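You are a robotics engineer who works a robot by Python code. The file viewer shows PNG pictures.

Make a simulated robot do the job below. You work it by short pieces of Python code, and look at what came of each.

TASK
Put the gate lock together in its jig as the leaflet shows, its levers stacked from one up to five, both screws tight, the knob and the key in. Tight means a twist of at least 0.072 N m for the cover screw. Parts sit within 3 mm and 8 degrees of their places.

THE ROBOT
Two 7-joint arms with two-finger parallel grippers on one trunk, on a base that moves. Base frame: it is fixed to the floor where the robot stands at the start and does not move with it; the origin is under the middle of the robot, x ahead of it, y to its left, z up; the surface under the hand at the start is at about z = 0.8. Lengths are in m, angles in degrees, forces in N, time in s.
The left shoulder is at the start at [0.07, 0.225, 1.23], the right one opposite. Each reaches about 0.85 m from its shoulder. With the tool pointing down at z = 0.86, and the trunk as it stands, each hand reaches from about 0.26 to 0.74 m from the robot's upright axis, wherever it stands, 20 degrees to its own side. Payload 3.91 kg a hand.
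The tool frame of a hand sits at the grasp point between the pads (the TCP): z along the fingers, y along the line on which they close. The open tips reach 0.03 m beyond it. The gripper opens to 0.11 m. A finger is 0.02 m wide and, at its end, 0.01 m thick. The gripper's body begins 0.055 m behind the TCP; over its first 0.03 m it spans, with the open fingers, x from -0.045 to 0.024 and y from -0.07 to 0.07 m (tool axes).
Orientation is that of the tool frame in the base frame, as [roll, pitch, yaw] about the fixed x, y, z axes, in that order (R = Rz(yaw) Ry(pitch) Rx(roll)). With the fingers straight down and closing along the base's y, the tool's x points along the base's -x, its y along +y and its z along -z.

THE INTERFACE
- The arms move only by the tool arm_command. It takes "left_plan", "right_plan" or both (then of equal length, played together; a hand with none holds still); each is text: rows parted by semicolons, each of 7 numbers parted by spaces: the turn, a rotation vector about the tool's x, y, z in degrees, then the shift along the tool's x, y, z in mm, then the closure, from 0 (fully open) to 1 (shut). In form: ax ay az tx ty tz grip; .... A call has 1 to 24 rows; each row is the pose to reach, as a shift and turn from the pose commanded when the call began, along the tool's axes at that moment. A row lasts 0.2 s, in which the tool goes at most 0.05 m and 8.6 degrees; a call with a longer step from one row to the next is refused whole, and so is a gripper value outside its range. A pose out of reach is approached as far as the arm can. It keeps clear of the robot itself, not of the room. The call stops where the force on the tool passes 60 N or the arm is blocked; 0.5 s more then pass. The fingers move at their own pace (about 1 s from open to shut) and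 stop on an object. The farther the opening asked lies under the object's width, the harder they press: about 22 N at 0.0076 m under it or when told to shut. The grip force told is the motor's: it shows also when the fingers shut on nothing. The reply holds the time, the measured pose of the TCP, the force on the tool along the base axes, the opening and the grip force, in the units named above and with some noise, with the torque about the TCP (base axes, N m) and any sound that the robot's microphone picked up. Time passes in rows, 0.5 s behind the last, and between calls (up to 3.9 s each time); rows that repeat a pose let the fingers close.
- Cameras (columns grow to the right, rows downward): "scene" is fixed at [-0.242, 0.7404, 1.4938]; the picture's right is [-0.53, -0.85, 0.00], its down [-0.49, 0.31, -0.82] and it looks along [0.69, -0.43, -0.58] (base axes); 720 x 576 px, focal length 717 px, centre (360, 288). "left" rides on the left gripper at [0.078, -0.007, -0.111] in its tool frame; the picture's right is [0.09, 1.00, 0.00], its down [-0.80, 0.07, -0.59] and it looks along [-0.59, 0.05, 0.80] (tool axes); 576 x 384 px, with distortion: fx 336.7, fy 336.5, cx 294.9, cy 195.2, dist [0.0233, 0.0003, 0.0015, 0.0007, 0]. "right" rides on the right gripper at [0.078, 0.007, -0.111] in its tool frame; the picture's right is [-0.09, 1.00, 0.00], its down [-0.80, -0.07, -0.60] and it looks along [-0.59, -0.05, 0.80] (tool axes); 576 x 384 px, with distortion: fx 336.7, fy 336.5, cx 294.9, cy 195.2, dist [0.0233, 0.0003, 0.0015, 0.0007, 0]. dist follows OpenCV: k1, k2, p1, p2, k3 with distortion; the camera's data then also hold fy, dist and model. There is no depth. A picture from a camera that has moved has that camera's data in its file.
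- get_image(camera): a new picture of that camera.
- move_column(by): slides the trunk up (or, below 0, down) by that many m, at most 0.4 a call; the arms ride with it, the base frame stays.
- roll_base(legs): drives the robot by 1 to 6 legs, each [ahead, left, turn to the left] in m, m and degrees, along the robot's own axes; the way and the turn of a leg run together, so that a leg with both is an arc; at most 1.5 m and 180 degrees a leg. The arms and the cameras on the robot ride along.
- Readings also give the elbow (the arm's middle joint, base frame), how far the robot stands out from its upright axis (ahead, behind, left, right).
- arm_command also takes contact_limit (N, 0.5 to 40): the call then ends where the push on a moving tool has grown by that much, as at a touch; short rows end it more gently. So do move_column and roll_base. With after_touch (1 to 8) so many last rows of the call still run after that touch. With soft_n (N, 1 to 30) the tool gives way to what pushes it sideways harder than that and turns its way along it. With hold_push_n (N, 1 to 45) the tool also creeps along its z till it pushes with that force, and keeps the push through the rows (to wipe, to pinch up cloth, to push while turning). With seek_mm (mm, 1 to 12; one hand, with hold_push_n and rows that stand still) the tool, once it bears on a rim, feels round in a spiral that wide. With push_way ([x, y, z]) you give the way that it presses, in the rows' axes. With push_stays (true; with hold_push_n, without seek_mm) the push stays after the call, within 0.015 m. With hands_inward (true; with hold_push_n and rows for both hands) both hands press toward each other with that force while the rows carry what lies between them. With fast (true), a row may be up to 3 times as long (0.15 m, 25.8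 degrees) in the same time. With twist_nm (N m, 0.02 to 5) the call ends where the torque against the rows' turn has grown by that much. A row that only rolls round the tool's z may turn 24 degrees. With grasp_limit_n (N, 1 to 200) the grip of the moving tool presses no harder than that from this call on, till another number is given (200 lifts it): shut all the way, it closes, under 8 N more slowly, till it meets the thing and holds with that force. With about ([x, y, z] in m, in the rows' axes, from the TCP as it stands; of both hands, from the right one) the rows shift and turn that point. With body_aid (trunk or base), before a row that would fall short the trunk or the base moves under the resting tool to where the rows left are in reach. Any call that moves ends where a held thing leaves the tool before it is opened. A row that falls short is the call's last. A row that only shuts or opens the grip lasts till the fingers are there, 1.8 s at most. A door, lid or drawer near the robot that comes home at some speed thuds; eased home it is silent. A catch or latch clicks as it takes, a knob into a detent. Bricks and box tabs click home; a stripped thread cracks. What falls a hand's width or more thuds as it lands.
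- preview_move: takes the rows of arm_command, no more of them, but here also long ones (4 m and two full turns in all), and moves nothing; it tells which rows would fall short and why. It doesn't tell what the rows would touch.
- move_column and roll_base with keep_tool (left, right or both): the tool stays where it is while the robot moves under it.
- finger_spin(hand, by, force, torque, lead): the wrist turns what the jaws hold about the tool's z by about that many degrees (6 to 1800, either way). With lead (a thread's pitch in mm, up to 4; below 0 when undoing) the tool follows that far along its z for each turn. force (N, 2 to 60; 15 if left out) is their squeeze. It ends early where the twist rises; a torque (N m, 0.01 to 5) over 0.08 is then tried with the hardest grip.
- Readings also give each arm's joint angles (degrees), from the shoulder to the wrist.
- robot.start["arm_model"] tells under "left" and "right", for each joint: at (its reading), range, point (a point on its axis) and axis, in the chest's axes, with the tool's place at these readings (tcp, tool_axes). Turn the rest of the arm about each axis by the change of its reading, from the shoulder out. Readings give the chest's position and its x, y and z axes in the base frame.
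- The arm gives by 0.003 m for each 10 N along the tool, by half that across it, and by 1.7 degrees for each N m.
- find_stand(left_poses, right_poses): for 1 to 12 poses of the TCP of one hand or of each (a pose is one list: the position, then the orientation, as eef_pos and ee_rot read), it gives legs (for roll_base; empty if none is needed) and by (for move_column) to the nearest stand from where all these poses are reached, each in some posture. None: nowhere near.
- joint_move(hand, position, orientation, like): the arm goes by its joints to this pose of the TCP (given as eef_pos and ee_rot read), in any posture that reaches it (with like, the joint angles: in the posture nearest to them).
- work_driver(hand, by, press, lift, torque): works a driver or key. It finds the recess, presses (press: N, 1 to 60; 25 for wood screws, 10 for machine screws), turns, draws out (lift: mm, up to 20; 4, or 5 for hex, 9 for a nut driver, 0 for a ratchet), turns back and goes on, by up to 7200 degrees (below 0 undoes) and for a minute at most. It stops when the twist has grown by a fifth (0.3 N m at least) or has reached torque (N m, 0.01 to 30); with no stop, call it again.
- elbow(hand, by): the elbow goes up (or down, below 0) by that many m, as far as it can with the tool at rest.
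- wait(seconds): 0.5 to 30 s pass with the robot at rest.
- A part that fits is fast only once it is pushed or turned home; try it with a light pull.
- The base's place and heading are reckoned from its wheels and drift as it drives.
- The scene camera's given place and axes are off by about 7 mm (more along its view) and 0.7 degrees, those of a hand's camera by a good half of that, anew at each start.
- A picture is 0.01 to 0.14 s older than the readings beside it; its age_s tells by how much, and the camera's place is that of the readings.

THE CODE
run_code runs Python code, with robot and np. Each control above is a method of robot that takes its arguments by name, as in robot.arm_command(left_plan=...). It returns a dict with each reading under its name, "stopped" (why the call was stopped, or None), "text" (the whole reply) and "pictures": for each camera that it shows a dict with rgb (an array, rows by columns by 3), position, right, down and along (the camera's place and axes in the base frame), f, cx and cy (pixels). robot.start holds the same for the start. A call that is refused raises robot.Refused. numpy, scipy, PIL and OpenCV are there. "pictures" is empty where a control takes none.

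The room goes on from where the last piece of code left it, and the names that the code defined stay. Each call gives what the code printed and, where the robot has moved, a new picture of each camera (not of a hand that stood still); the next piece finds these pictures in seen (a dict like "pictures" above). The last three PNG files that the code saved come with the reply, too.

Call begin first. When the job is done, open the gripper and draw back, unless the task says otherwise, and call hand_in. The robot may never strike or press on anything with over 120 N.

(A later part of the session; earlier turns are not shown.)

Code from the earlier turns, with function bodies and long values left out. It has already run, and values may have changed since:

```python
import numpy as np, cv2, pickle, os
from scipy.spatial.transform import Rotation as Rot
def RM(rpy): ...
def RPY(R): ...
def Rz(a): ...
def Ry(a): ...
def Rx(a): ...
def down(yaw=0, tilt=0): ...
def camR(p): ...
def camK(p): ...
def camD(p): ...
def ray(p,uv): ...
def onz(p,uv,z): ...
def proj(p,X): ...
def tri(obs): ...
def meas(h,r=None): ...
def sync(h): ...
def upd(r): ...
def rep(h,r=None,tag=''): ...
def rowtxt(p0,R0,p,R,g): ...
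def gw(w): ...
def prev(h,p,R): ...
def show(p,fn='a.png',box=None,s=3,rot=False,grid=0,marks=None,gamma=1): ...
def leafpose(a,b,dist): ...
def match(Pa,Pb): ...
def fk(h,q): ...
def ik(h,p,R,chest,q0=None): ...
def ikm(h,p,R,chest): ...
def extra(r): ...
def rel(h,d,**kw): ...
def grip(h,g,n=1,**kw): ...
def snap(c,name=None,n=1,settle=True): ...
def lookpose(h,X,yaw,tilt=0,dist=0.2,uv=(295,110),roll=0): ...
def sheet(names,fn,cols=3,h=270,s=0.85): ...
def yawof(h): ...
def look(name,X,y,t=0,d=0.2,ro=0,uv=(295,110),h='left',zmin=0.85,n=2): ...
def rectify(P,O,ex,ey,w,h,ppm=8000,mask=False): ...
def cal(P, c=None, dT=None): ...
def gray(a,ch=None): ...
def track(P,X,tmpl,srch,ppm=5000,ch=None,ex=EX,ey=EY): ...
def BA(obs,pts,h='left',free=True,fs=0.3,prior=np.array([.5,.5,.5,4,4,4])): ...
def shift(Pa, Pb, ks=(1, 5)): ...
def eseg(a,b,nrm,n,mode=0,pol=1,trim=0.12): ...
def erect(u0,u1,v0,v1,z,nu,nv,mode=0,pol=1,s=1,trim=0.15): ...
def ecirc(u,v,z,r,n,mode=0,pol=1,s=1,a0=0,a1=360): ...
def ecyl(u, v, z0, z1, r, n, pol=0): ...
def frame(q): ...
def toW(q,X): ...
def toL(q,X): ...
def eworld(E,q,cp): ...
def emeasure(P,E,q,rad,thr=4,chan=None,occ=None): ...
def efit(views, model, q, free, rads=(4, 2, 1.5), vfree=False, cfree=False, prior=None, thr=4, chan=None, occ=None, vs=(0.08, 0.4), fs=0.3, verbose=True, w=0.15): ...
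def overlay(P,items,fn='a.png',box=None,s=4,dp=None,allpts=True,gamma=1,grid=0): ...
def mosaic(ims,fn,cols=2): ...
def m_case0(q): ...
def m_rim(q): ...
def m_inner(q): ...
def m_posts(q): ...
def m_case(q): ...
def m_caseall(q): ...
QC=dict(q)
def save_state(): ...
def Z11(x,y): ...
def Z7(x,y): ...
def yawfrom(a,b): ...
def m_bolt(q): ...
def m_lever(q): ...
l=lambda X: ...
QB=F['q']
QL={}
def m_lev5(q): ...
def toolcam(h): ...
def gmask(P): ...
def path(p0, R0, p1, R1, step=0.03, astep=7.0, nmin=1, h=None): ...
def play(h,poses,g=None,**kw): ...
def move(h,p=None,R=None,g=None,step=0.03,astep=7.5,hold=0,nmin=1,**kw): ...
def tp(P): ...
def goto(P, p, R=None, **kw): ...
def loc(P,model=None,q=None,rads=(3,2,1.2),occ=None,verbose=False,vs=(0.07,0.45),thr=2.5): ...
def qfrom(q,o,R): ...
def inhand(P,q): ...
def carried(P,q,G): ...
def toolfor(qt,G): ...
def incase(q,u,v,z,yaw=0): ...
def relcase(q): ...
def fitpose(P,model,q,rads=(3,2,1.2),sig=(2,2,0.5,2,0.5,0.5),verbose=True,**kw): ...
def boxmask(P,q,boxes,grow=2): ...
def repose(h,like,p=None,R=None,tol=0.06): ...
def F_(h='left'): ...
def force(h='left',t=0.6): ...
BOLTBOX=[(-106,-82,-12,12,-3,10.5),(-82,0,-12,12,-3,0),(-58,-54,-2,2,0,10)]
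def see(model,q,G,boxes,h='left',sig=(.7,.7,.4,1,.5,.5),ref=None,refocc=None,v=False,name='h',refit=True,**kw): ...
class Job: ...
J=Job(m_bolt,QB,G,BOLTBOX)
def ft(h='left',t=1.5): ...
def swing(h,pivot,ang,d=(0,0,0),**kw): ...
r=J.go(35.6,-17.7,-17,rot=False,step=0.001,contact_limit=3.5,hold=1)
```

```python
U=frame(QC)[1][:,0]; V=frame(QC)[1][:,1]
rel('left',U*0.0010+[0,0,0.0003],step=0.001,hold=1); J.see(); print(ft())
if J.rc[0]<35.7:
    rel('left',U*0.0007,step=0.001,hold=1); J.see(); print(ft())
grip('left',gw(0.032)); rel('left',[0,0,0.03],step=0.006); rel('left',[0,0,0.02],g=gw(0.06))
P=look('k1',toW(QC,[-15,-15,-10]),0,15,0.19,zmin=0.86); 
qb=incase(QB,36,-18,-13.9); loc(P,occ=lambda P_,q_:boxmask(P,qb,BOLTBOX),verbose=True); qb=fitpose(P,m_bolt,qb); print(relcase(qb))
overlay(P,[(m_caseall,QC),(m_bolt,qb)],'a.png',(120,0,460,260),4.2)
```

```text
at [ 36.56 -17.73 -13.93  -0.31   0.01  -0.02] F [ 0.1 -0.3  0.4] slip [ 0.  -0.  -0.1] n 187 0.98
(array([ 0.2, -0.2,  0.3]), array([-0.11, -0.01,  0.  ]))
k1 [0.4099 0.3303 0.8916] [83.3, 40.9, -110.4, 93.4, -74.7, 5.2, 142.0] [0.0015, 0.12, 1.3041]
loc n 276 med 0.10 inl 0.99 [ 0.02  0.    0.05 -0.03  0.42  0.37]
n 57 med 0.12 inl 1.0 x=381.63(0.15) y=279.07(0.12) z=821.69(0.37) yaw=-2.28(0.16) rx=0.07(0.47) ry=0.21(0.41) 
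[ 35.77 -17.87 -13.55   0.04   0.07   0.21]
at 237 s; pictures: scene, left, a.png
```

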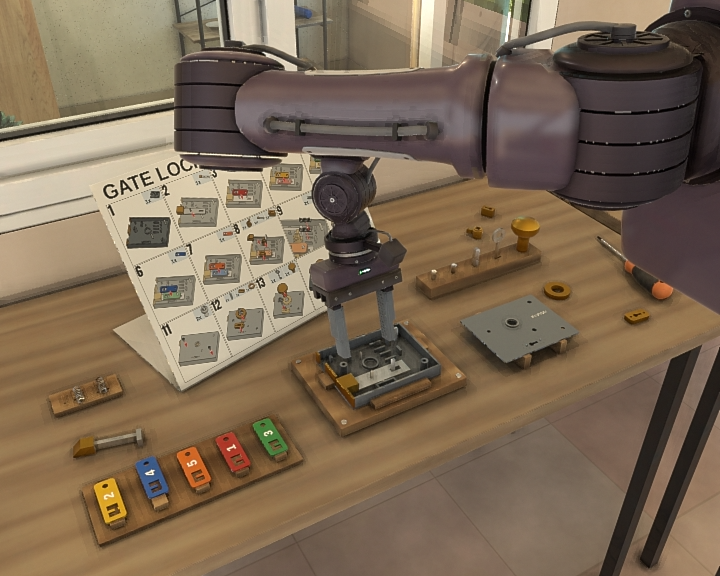

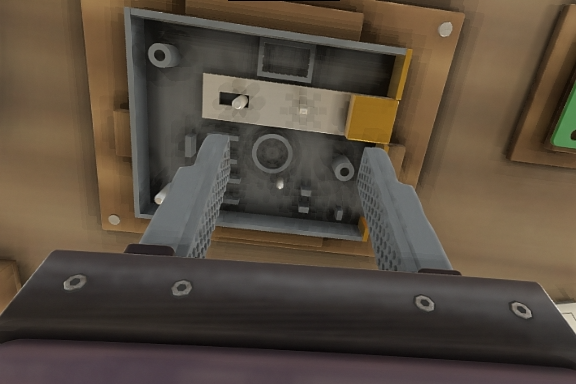

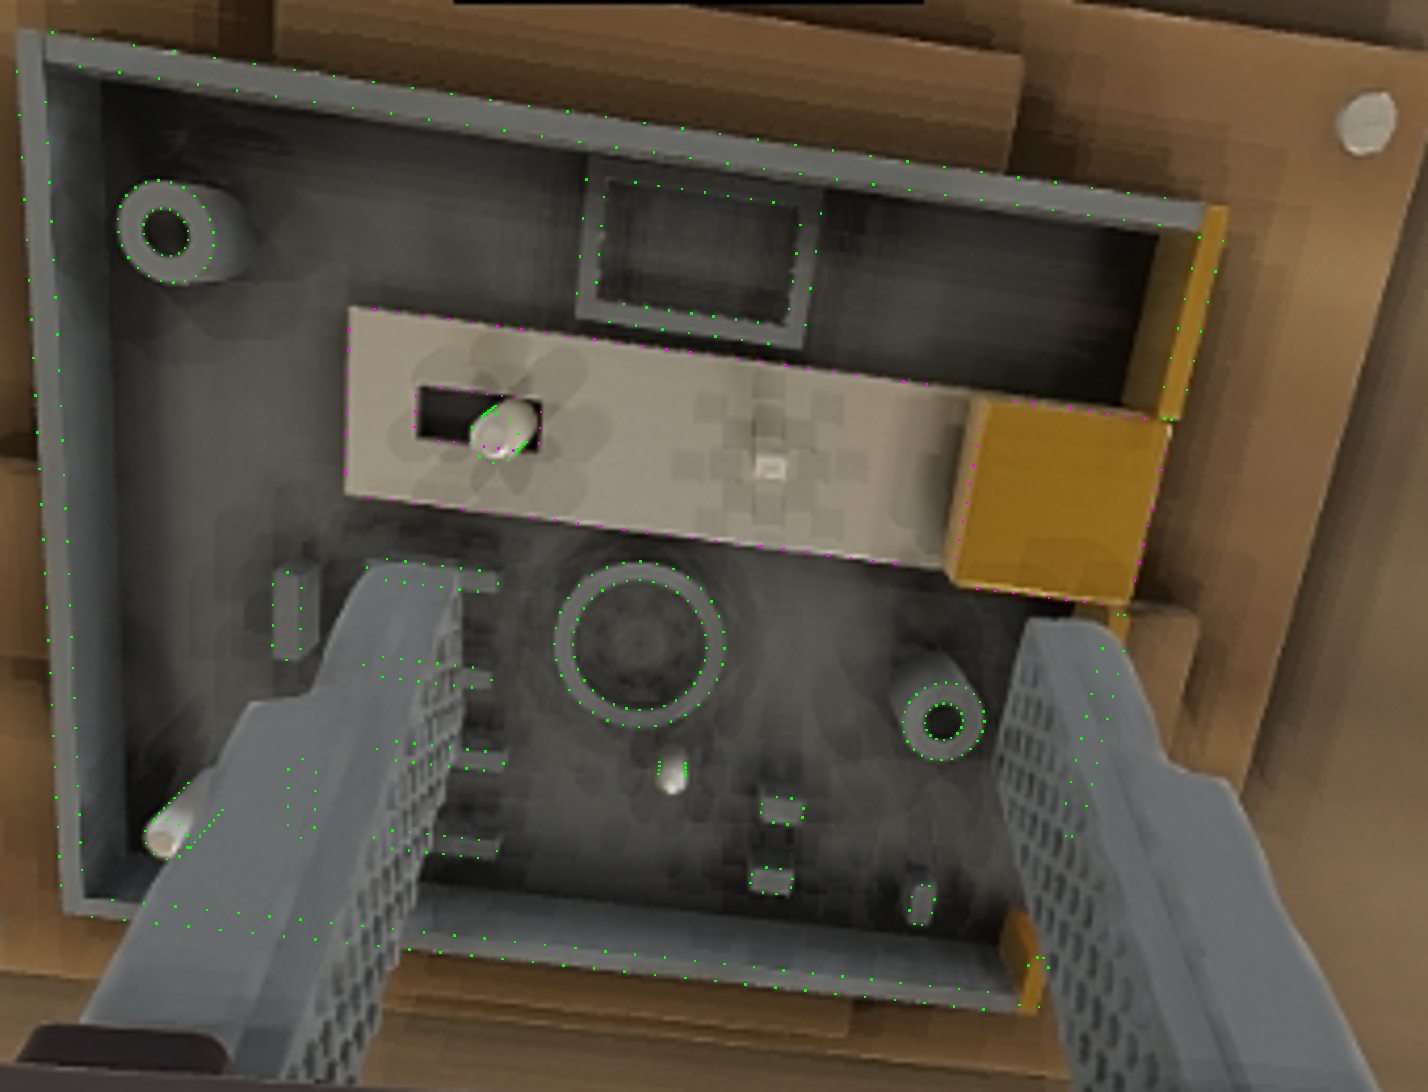

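```python
lib12=r'''
def align_pick(h,model,q,pt,yawoff,heights,w,zsig=0.3,tol=0.5,cl=4,ztol=0.7,**kw):
    # bring the fingertips' middle to pt (object mm) by stages; heights are mm above pt
    q=dict(q,rx=0,ry=0); z0=q['z']
    R=down(q['yaw']+yawoff)
    move(h,toW(q,np.add(pt,[0,0,30+heights[0]])),R,g=gw(w))
    def obs(q,first=False):
        P=snap(h,'h',2); q=fitpose(P,model,dict(q,z=z0,rx=0,ry=0),rads=(5,3,2,1.2) if first else (3,2,1.2),sig=(3,3,zsig,3,.15,.15),verbose=False,**kw)
        e=toL(q,tp(P)[0])-np.add(pt,[0,0,30]); Rt=tp(P)[1]; ey=(np.degrees(np.arctan2(-Rt[0,1],Rt[1,1]))-q['yaw']-yawoff+180)%360-180
        print('  tips',e.round(2),'yaw %.2f'%ey,'obj %.1f %.1f %.1f %.1f'%(q['x'],q['y'],q['z'],q['yaw']),F_(h)); return P,q,e
    P,q,e=obs(q,True)
    for hh in heights[1:]:
        for k in range(3):
            r=goto(P,toW(q,np.add(pt,[0,0,30+hh])),down(q['yaw']+yawoff),step=0.003 if hh<5 else 0.008,hold=1,**({'contact_limit':cl} if hh<5 else {}))
            P,q,e=obs(q)
            if r['stopped']: print('  stopped',r['stopped']); return P,q,False
            if np.abs(e[:2]).max()<(tol if hh==heights[-1] else 2*tol) and abs(e[2]-hh)<(ztol if hh==heights[-1] else 2): break
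    return P,q,True
'''
open('lib12.py','w').write(lib12); exec(lib12)
LEVBOX=[(-53,8,-12,12,-2,0)]
def pick_lever(k):
    p=toW(QL[k],[-16,0,70]); p[2]=max(p[2],0.90); move('left',p,down(QL[k]['yaw']-90),g=gw(0.034))
    P,q,ok=align_pick('left',m_lever,QL[k],(-16,0,-3.6),-90,(20,8,0),0.034)
    if not ok: return None
    G0=inhand(P,q); grip('left',1.0); rep('left')
    P=snap('left','h',2); q=fitpose(P,m_lever,carried(P,q,G0),sig=(1,1,.3,1,.5,.5),verbose=False); G1=inhand(P,q)
    rel('left',[0,0,0.012],step=0.004); rel('left',[0,0,0.04],step=0.02)
    P=snap('left','h',2); q=fitpose(P,m_lever,carried(P,q,G1),sig=(1,1,.3,1,1,1)); G=inhand(P,q)
    print(G0[0]*1000,G1[0]*1000,G[0]*1000,Rot.from_matrix(G0[1].T@G[1]).as_rotvec(degrees=True)); rep('left')
    overlay(P,[(m_lever,q)],'b.png',s=6)
    return G
G=pick_lever(1)
```

```text
tips [ 0.91  1.05 18.88] yaw -0.09 obj 388.1 549.5 817.6 87.7 [ 0.5 -0.1  0.3]
  tips [-0.25 -0.    7.75] yaw -0.09 obj 388.4 550.3 817.5 87.6 [-1.1 -0.2  0.7]
  tips [-0.09  0.02  0.11] yaw -0.06 obj 387.5 549.9 817.5 87.7 [-1.1  0.   0.6]
 left pos [0.3719, 0.5491, 0.8444] rot [179.9, 0.1, 177.7] F [-0.4, -0.4, 0.0] T [-0.02, 0.01, 0.0] w 0.0228 gf 21.6 stop None {}
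n 37 med 0.09 inl 0.86 x=389.59(0.20) y=550.64(0.16) z=869.66(0.27) yaw=87.67(0.29) rx=-0.18(0.96) ry=0.06(0.49) 
[-16.0219  -0.0805  26.5561] [-15.7057  -0.0661  26.5833] [-15.6441  -0.1009  26.6363] [-0.1583  0.0348 -0.0345]
 left pos [0.3754, 0.5508, 0.8964] rot [179.9, 0.1, 177.7] F [0.0, 0.0, -1.3] T [-0.01, 0.03, 0.02] w 0.0228 gf 22.1 stop None {}
at 249 s; pictures: scene, left, b.png
```

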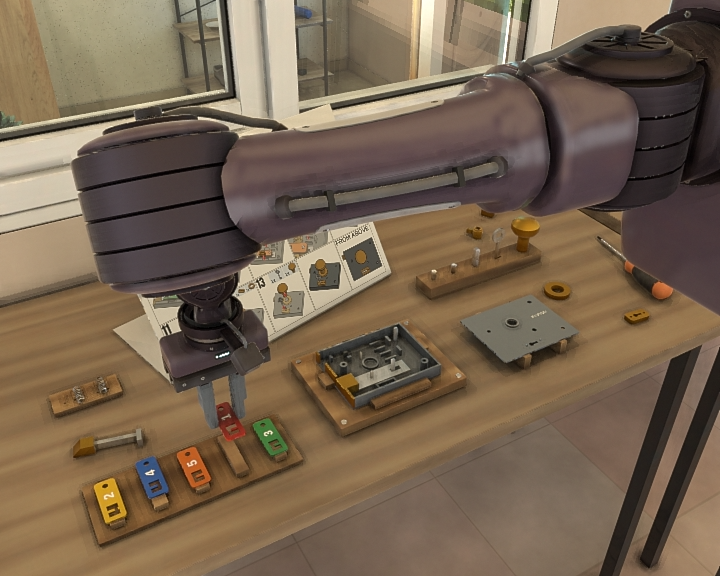

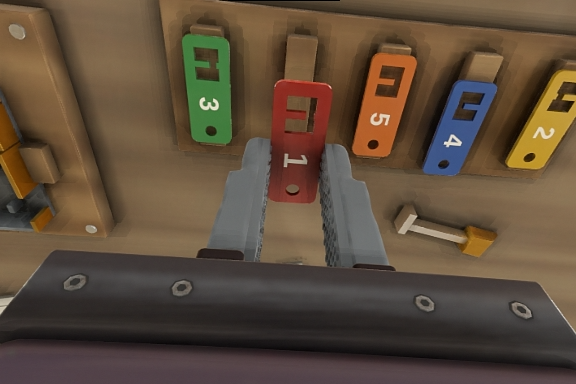

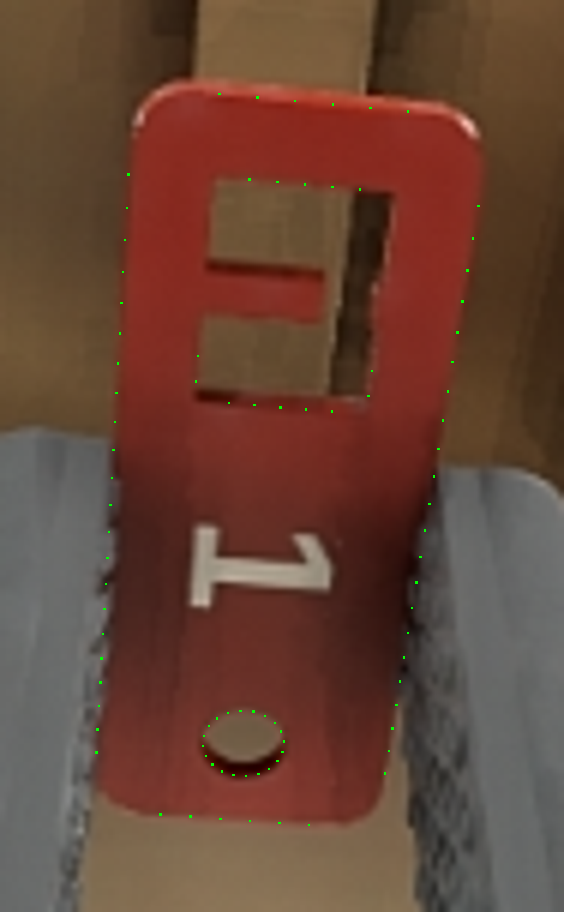

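```python
OCC=[(-70,-46,-30,-6,-16,-3.5)]
def hover_lever(k,G):
    global J
    J=Job(m_lever,QL[k],G,LEVBOX,refocc=OCC,sig=(.5,.5,.25,.7,.5,.5))
    p,R=toolfor(incase(QL[k],14,-18,14),G)
    move('left',p+[0,0,0.025],R); move('left',p,R,step=0.01); J.see()
    ok=J.servo(14,-18,9.5,tol=0.35,atol=0.6,n=6); print(ok)
    J.show(box=(170,40,420,260),sc=5.5)
hover_lever(1,G)
```

```text
OFF by 0.0052 0.43 [92.1, 46.3, -121.9, 114.7, -61.3, -10.9, 62.9]
  at [ 14.16 -16.56  15.64   0.22   0.08   0.12] F [ 0.3 -0.3 -1.2] slip [ 0.1  0.  -0. ] n 205 0.99
  at [ 14.09 -18.18   9.33  -0.48  -0.01  -0.32] F [-0.7  0.  -0.3] slip [-0.1 -0.  -0. ] n 196 0.98
True
at 255 s; pictures: scene, left, a.png
```

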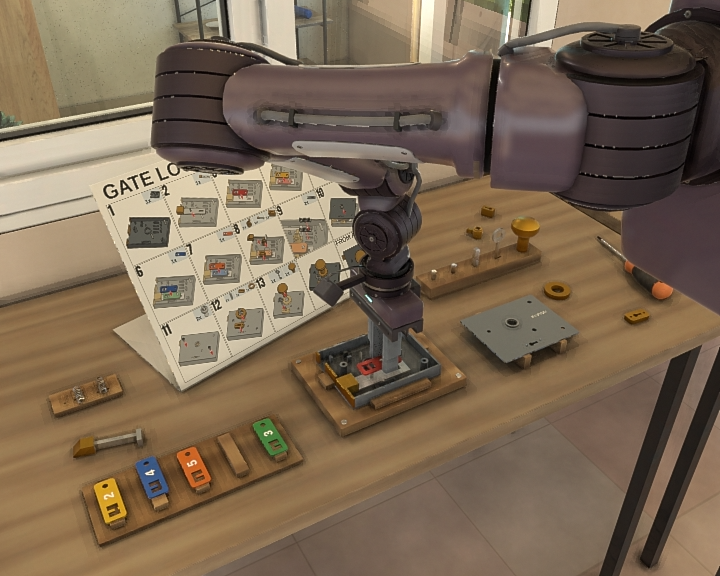

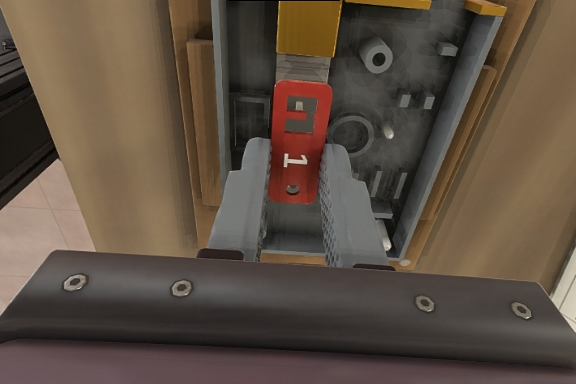

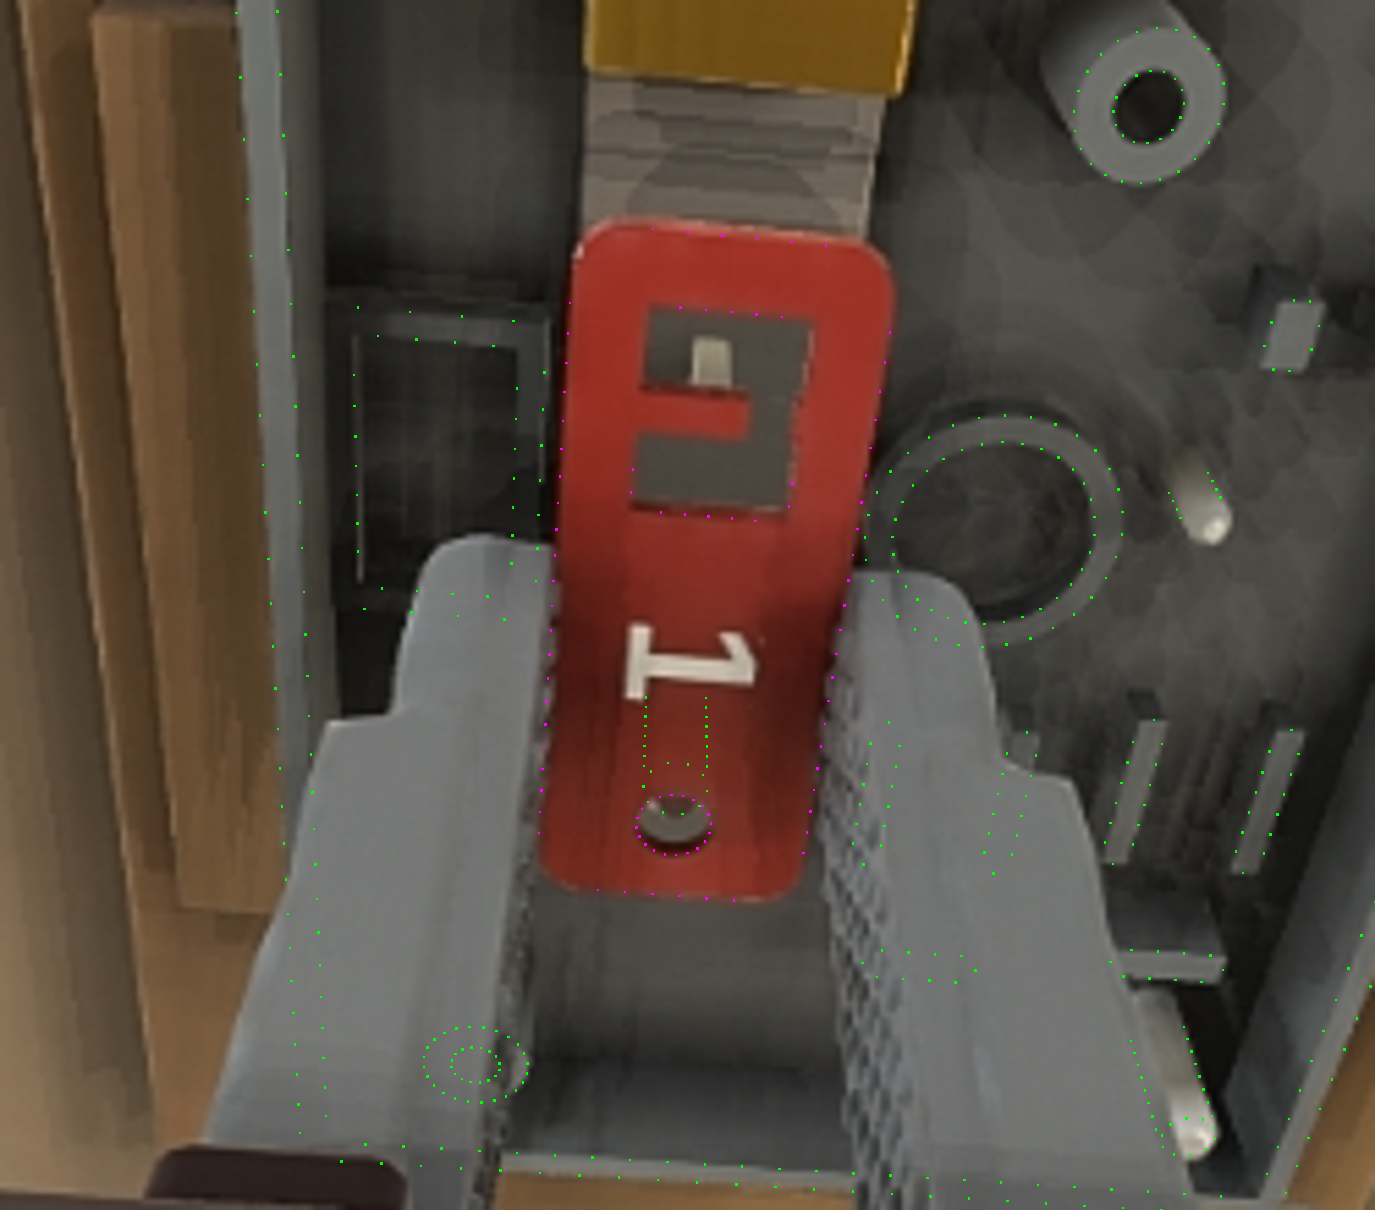

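```python
r=J.go(14,-18,1,rot=False,step=0.001,contact_limit=3,hold=1); J.see(); print(ft()); J.show(box=(170,40,420,260),sc=5.5)
```

```text
at [ 13.97 -18.65   0.9   -0.4    0.2   -0.16] F [ 2.6 -0.6  0.5] slip [-0. -0. -0.] n 196 0.97
(array([ 1.9,  0.1, -0.5]), array([ 0.02, -0.06,  0.04]))
at 260 s; pictures: scene, left, a.png
```

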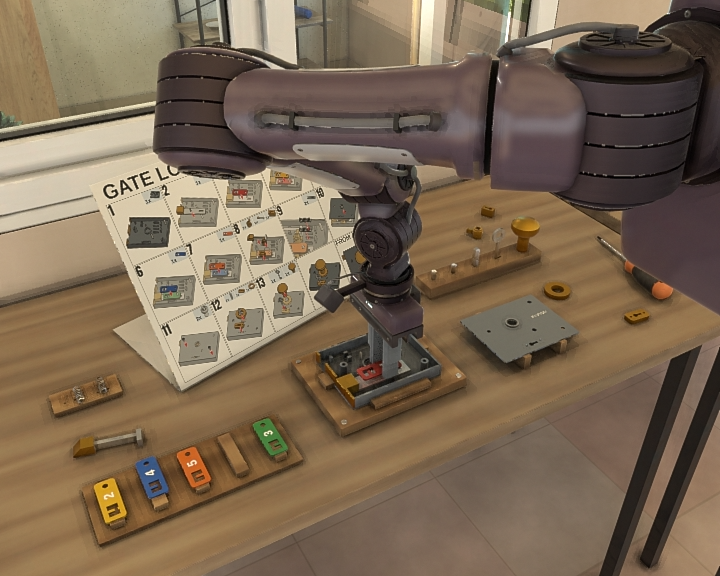

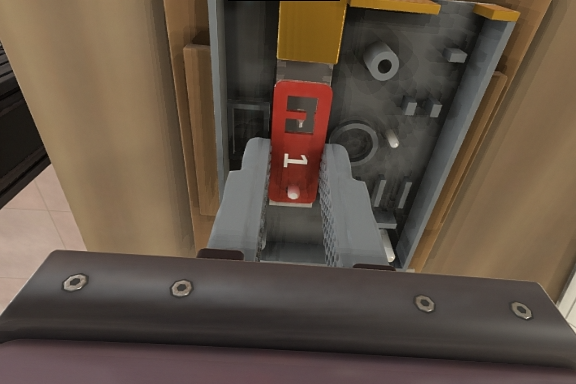

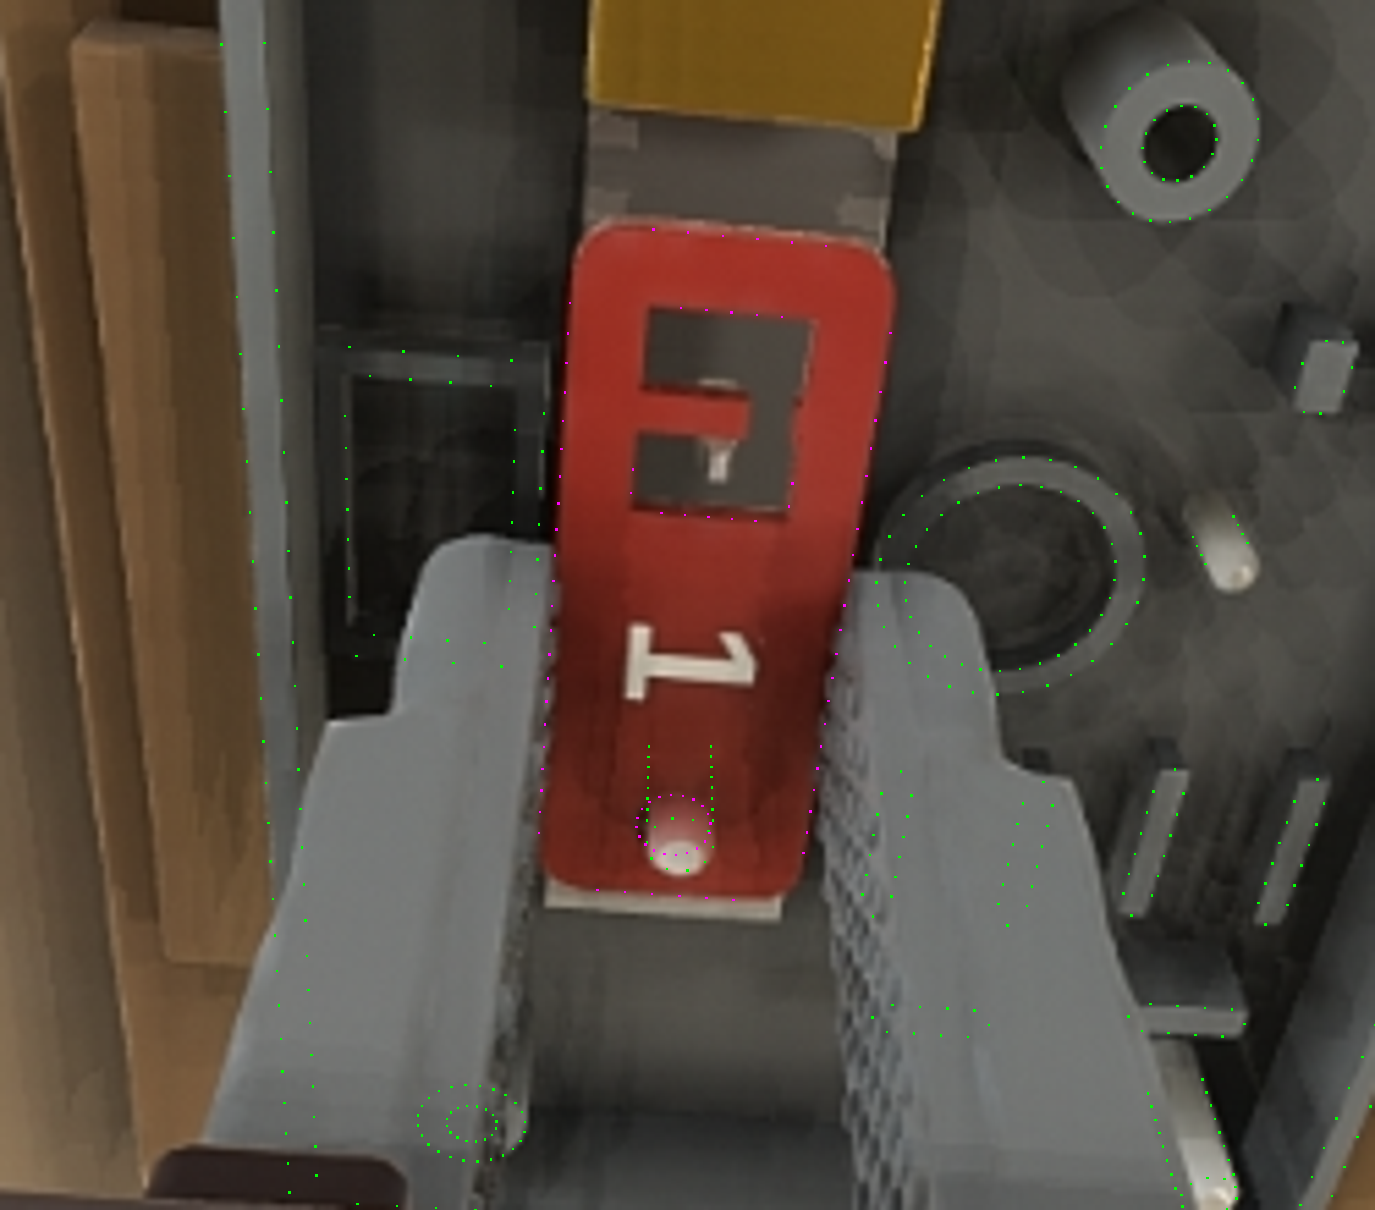

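```python
r=J.go(14,-17.9,-8.3,rot=False,step=0.001,contact_limit=4,hold=1); J.see(); print(ft())
def release_lever(k,zexp):
    grip('left',gw(0.029)); rel('left',[0,0,0.006],step=0.003); rel('left',[0,0,0.025],step=0.01)
    P=snap('left','h',2); q=incase(QL[k],14,-18,zexp)
    loc(P,occ=lambda P_,q_:boxmask(P,q,LEVBOX)&boxmask(P,QC,OCC),verbose=True); q=fitpose(P,m_lever,q,sig=(.3,.3,1,3,1,1)); print(relcase(q))
    overlay(P,[(m_caseall,QC),(m_lever,q)],'a.png',(170,10,420,230),5.5)
if J.rc[2]<-7: release_lever(1,-12)
```

```text
at [ 13.49 -17.65  -8.36  -0.21  -0.02   0.01] F [ 0.4  1.  -1. ] slip [ 0.1  0.  -0. ] n 187 0.95
(array([-0.1, -0.3,  0.3]), array([ 0.01, -0.01,  0.  ]))
loc n 231 med 0.10 inl 0.99 [ 0.04 -0.05  0.04  0.73  0.27 -0.47]
n 63 med 0.35 inl 0.81 x=382.53(0.14) y=301.05(0.23) z=824.01(0.48) yaw=-2.39(0.29) rx=0.16(0.97) ry=0.23(0.61) 
[ 13.77 -17.87 -11.23  -0.07   0.16   0.23]
at 268 s; pictures: scene, left, a.png
```

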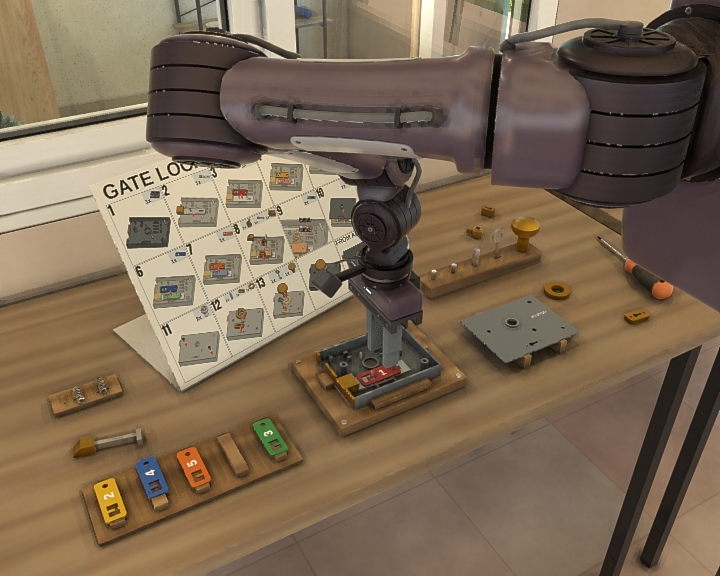

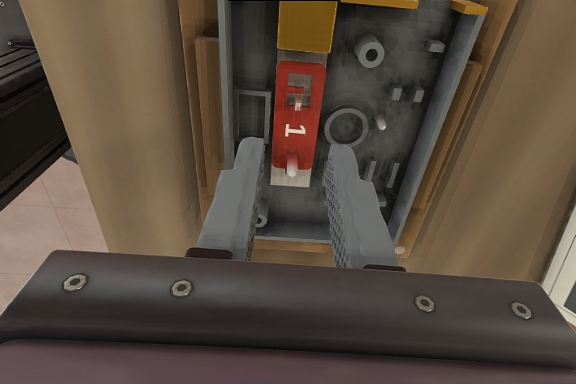

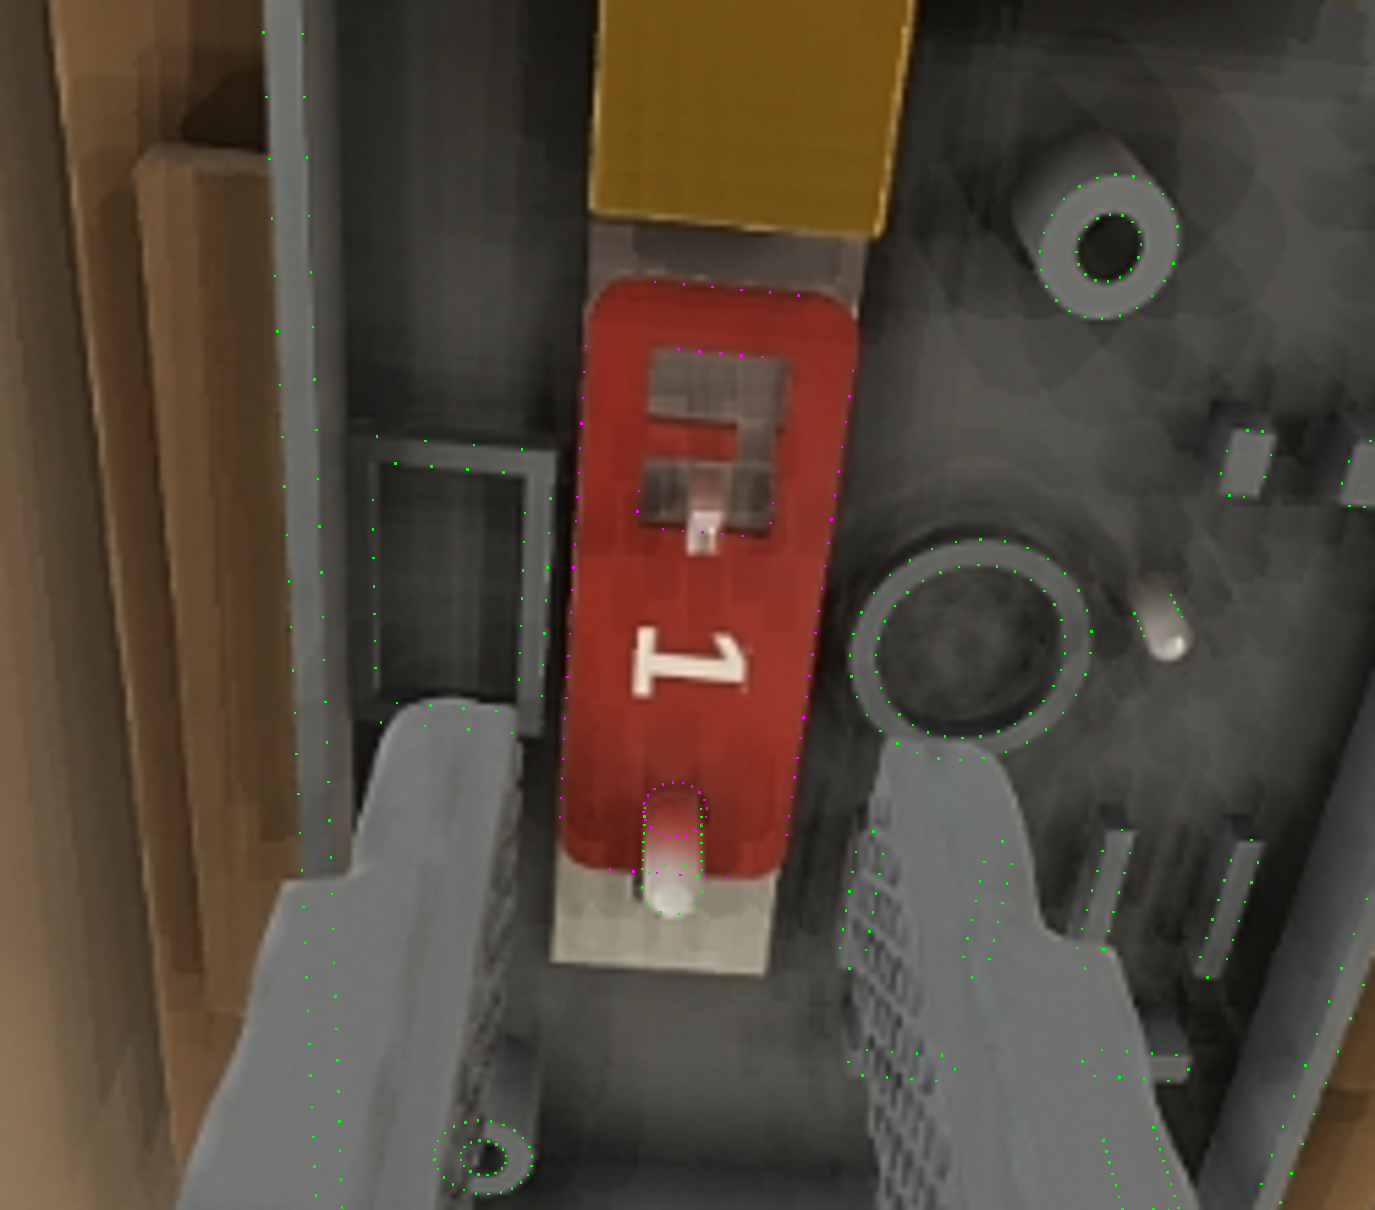

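```python
OCC=[(-70,-46,-30,-6,-16,-3.5),(-39,22,-30,-6,-14,-4)]
rel('left',[0,0,0.03])
G=pick_lever(2)
if G is not None: hover_lever(2,G)
```

```text
tips [ 0.08  1.36 21.09] yaw -0.13 obj 394.5 699.4 817.6 87.7 [ 0.1 -0.2 -0.3]
  tips [-0.37 -1.49  7.95] yaw -0.06 obj 393.9 700.2 817.6 87.6 [-1.1  0.9 -0.3]
  tips [0.27 0.01 7.31] yaw 0.18 obj 394.3 699.4 817.5 87.8 [-1.8 -0.4  0.6]
  tips [-1.35 -0.34  1.02] yaw 0.18 obj 394.1 699.1 817.8 87.5 [-0.1  0.  -0.4]
  tips [-0.04 -0.29  0.62] yaw -0.16 obj 394.2 699.0 817.9 87.7 [-0.1 -0.4 -0.3]
 left pos [0.3807, 0.7009, 0.8436] rot [179.9, -0.3, 177.5] F [0.0, 0.1, -0.8] T [0.0, 0.01, -0.01] w 0.0231 gf 22.2 stop None {}
n 33 med 0.12 inl 1.0 x=395.66(0.20) y=698.69(0.19) z=868.63(0.26) yaw=87.31(0.31) rx=0.04(0.96) ry=-0.42(0.49) 
[-16.1568   0.254   26.9472] [-15.5623  -0.0991  26.7774] [-15.5391  -0.1656  26.6648] [ 0.1321 -0.4198 -0.3571]
 left pos [0.3808, 0.6988, 0.8958] rot [179.9, -0.3, 177.5] F [-0.6, 0.5, 0.2] T [0.02, 0.02, -0.01] w 0.0231 gf 22.1 stop None {}
  at [ 11.32 -18.08  13.78   0.18   0.17  -0.12] F [-0.2 -0.5  0.2] slip [ 0.1  0.1 -0.1] n 202 0.97
  at [ 13.71 -17.5    9.29   0.28  -0.3    0.21] F [ 0.7  0.1 -0.5] slip [ 0.1  0.1 -0.1] n 193 0.98
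  at [ 14.17 -18.04   9.33   0.24  -0.3    0.2 ] F [-0.6  0.1 -0.6] slip [ 0.1  0.1 -0.1] n 193 0.98
True
at 289 s; pictures: scene, left, b.png, a.png
```

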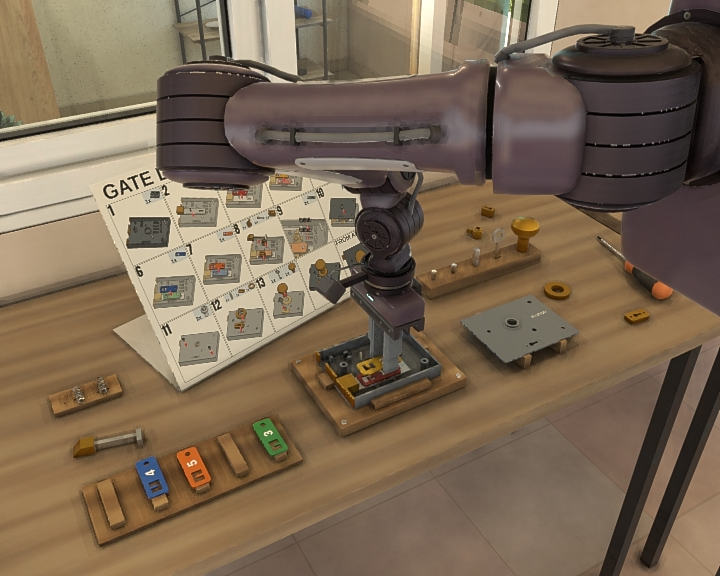

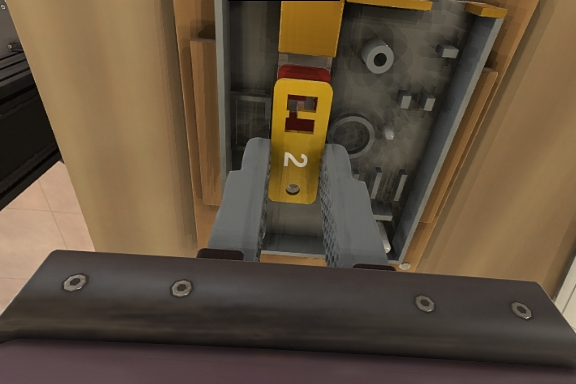

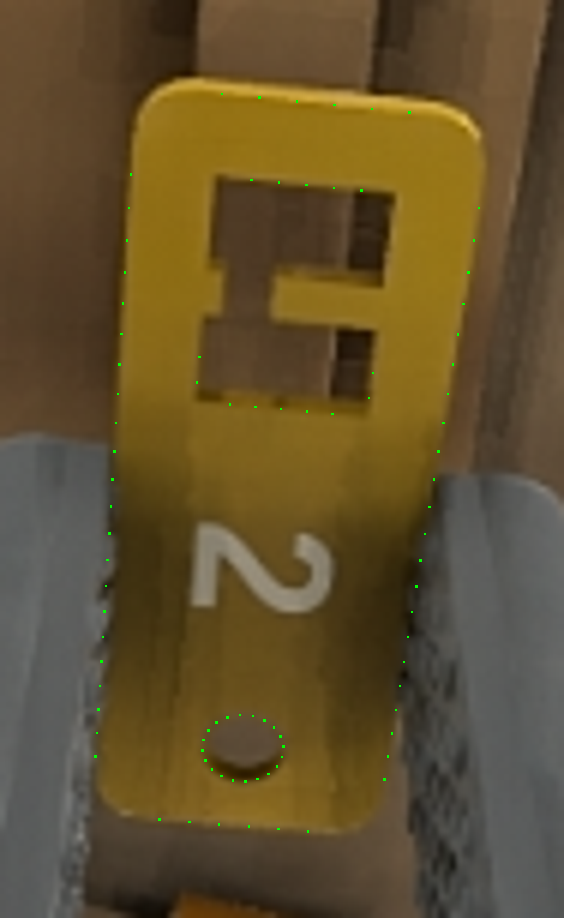

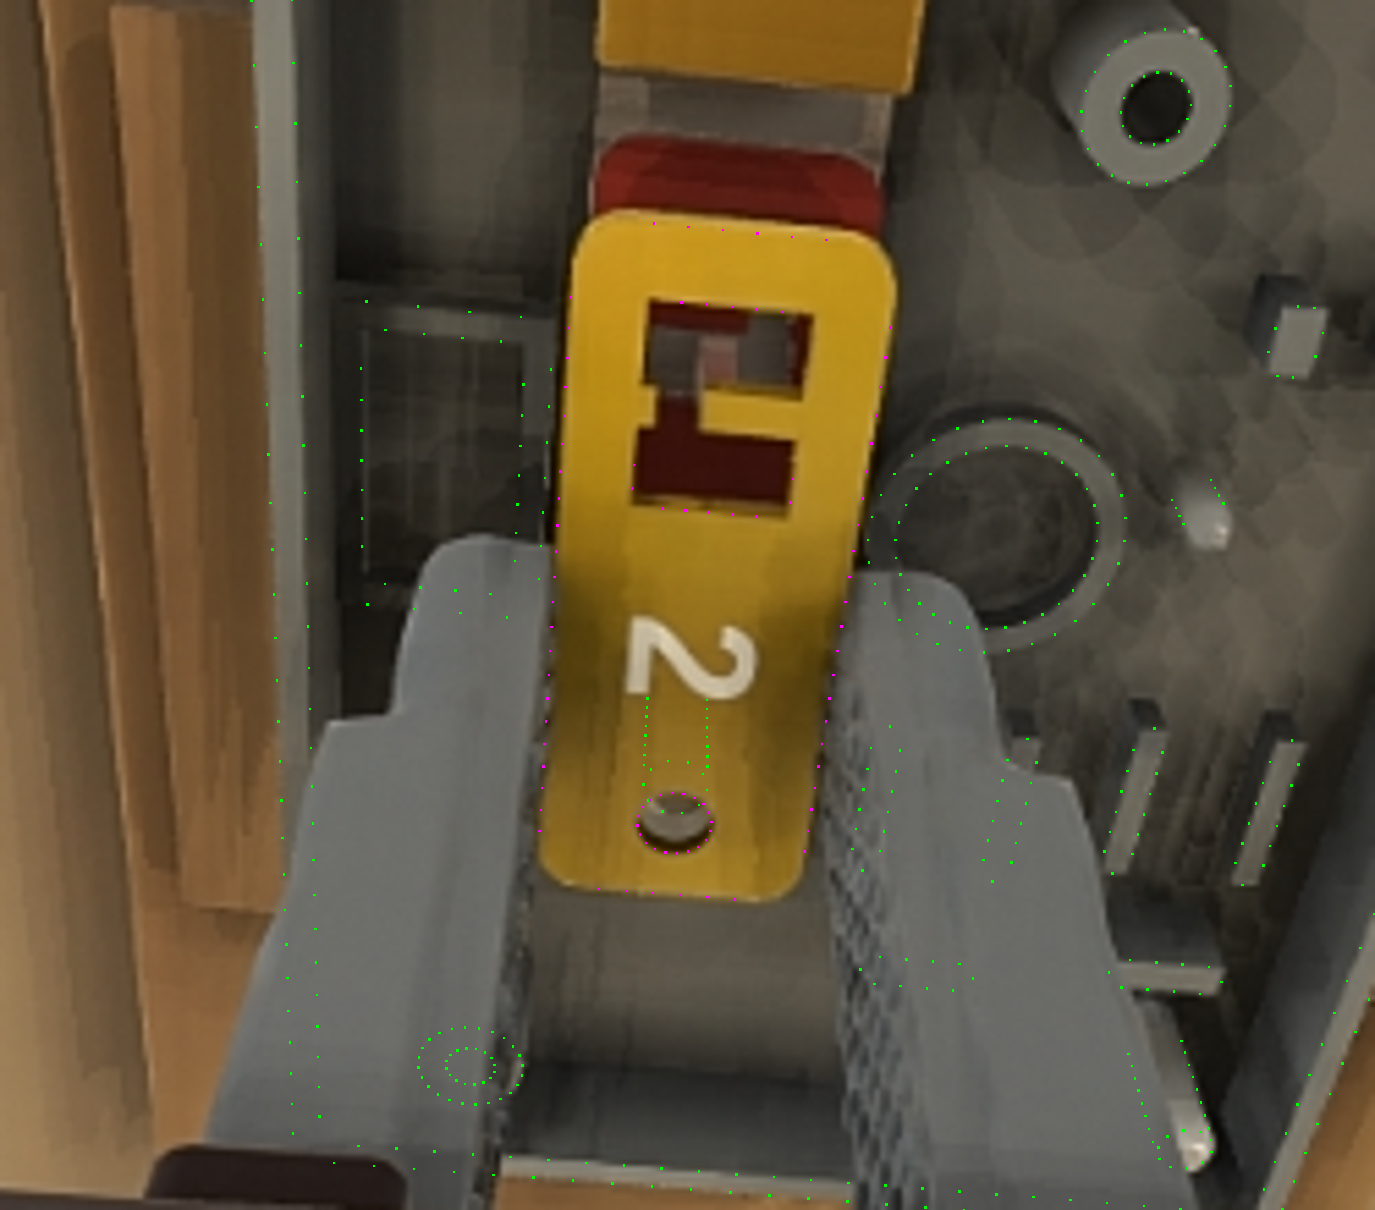

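```python
def lower_lever(k,zexp):
    zt=max(zexp+0.8,-8.3)
    r=J.go(14,-18,1.5,rot=False,step=0.001,contact_limit=3,hold=1); J.see()
    if J.rc[2]>3: print('did not go on'); J.show(box=(170,40,420,260),sc=5.5); return False
    f=force(); r=J.go(14-0*f[1],-18,zt,rot=False,step=0.001,contact_limit=3.5,hold=1); J.see(); print(ft())
    if J.rc[2]>zt+1.2: print('stuck'); J.show(box=(170,40,420,260),sc=5.5); return False
    release_lever(k,zexp); return True
lower_lever(2,-9.5)
```

```text
at [ 13.67 -17.56   1.88   0.28  -0.45   0.21] F [ 0.6 -1.2 -0.1] slip [ 0.1  0.2 -0.1] n 190 0.94
  stop: stopped in row 11 (left hand): the force on the tool changed by as much as was asked; the commanded pose now lies on the row's line, as far along as the tool got [-0.7, -1.7, -0.4]
  at [ 13.73 -18.61  -7.64   0.07  -0.36   0.18] F [ 0.3 -0.9 -0.6] slip [ 0.1 -0.  -0. ] n 180 0.99
(array([-0.5, -1.5, -0.5]), array([-0.08,  0.02, -0.02]))
loc n 228 med 0.09 inl 0.98 [-0.02  0.    0.04  0.29 -0.15 -0.23]
n 60 med 0.17 inl 0.93 x=382.06(0.12) y=301.03(0.21) z=825.97(0.49) yaw=-1.77(0.24) rx=0.09(0.99) ry=0.24(0.68) 
[ 13.82 -18.33  -9.27   0.55   0.09   0.24]
at 300 s; pictures: scene, left, a.png
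```

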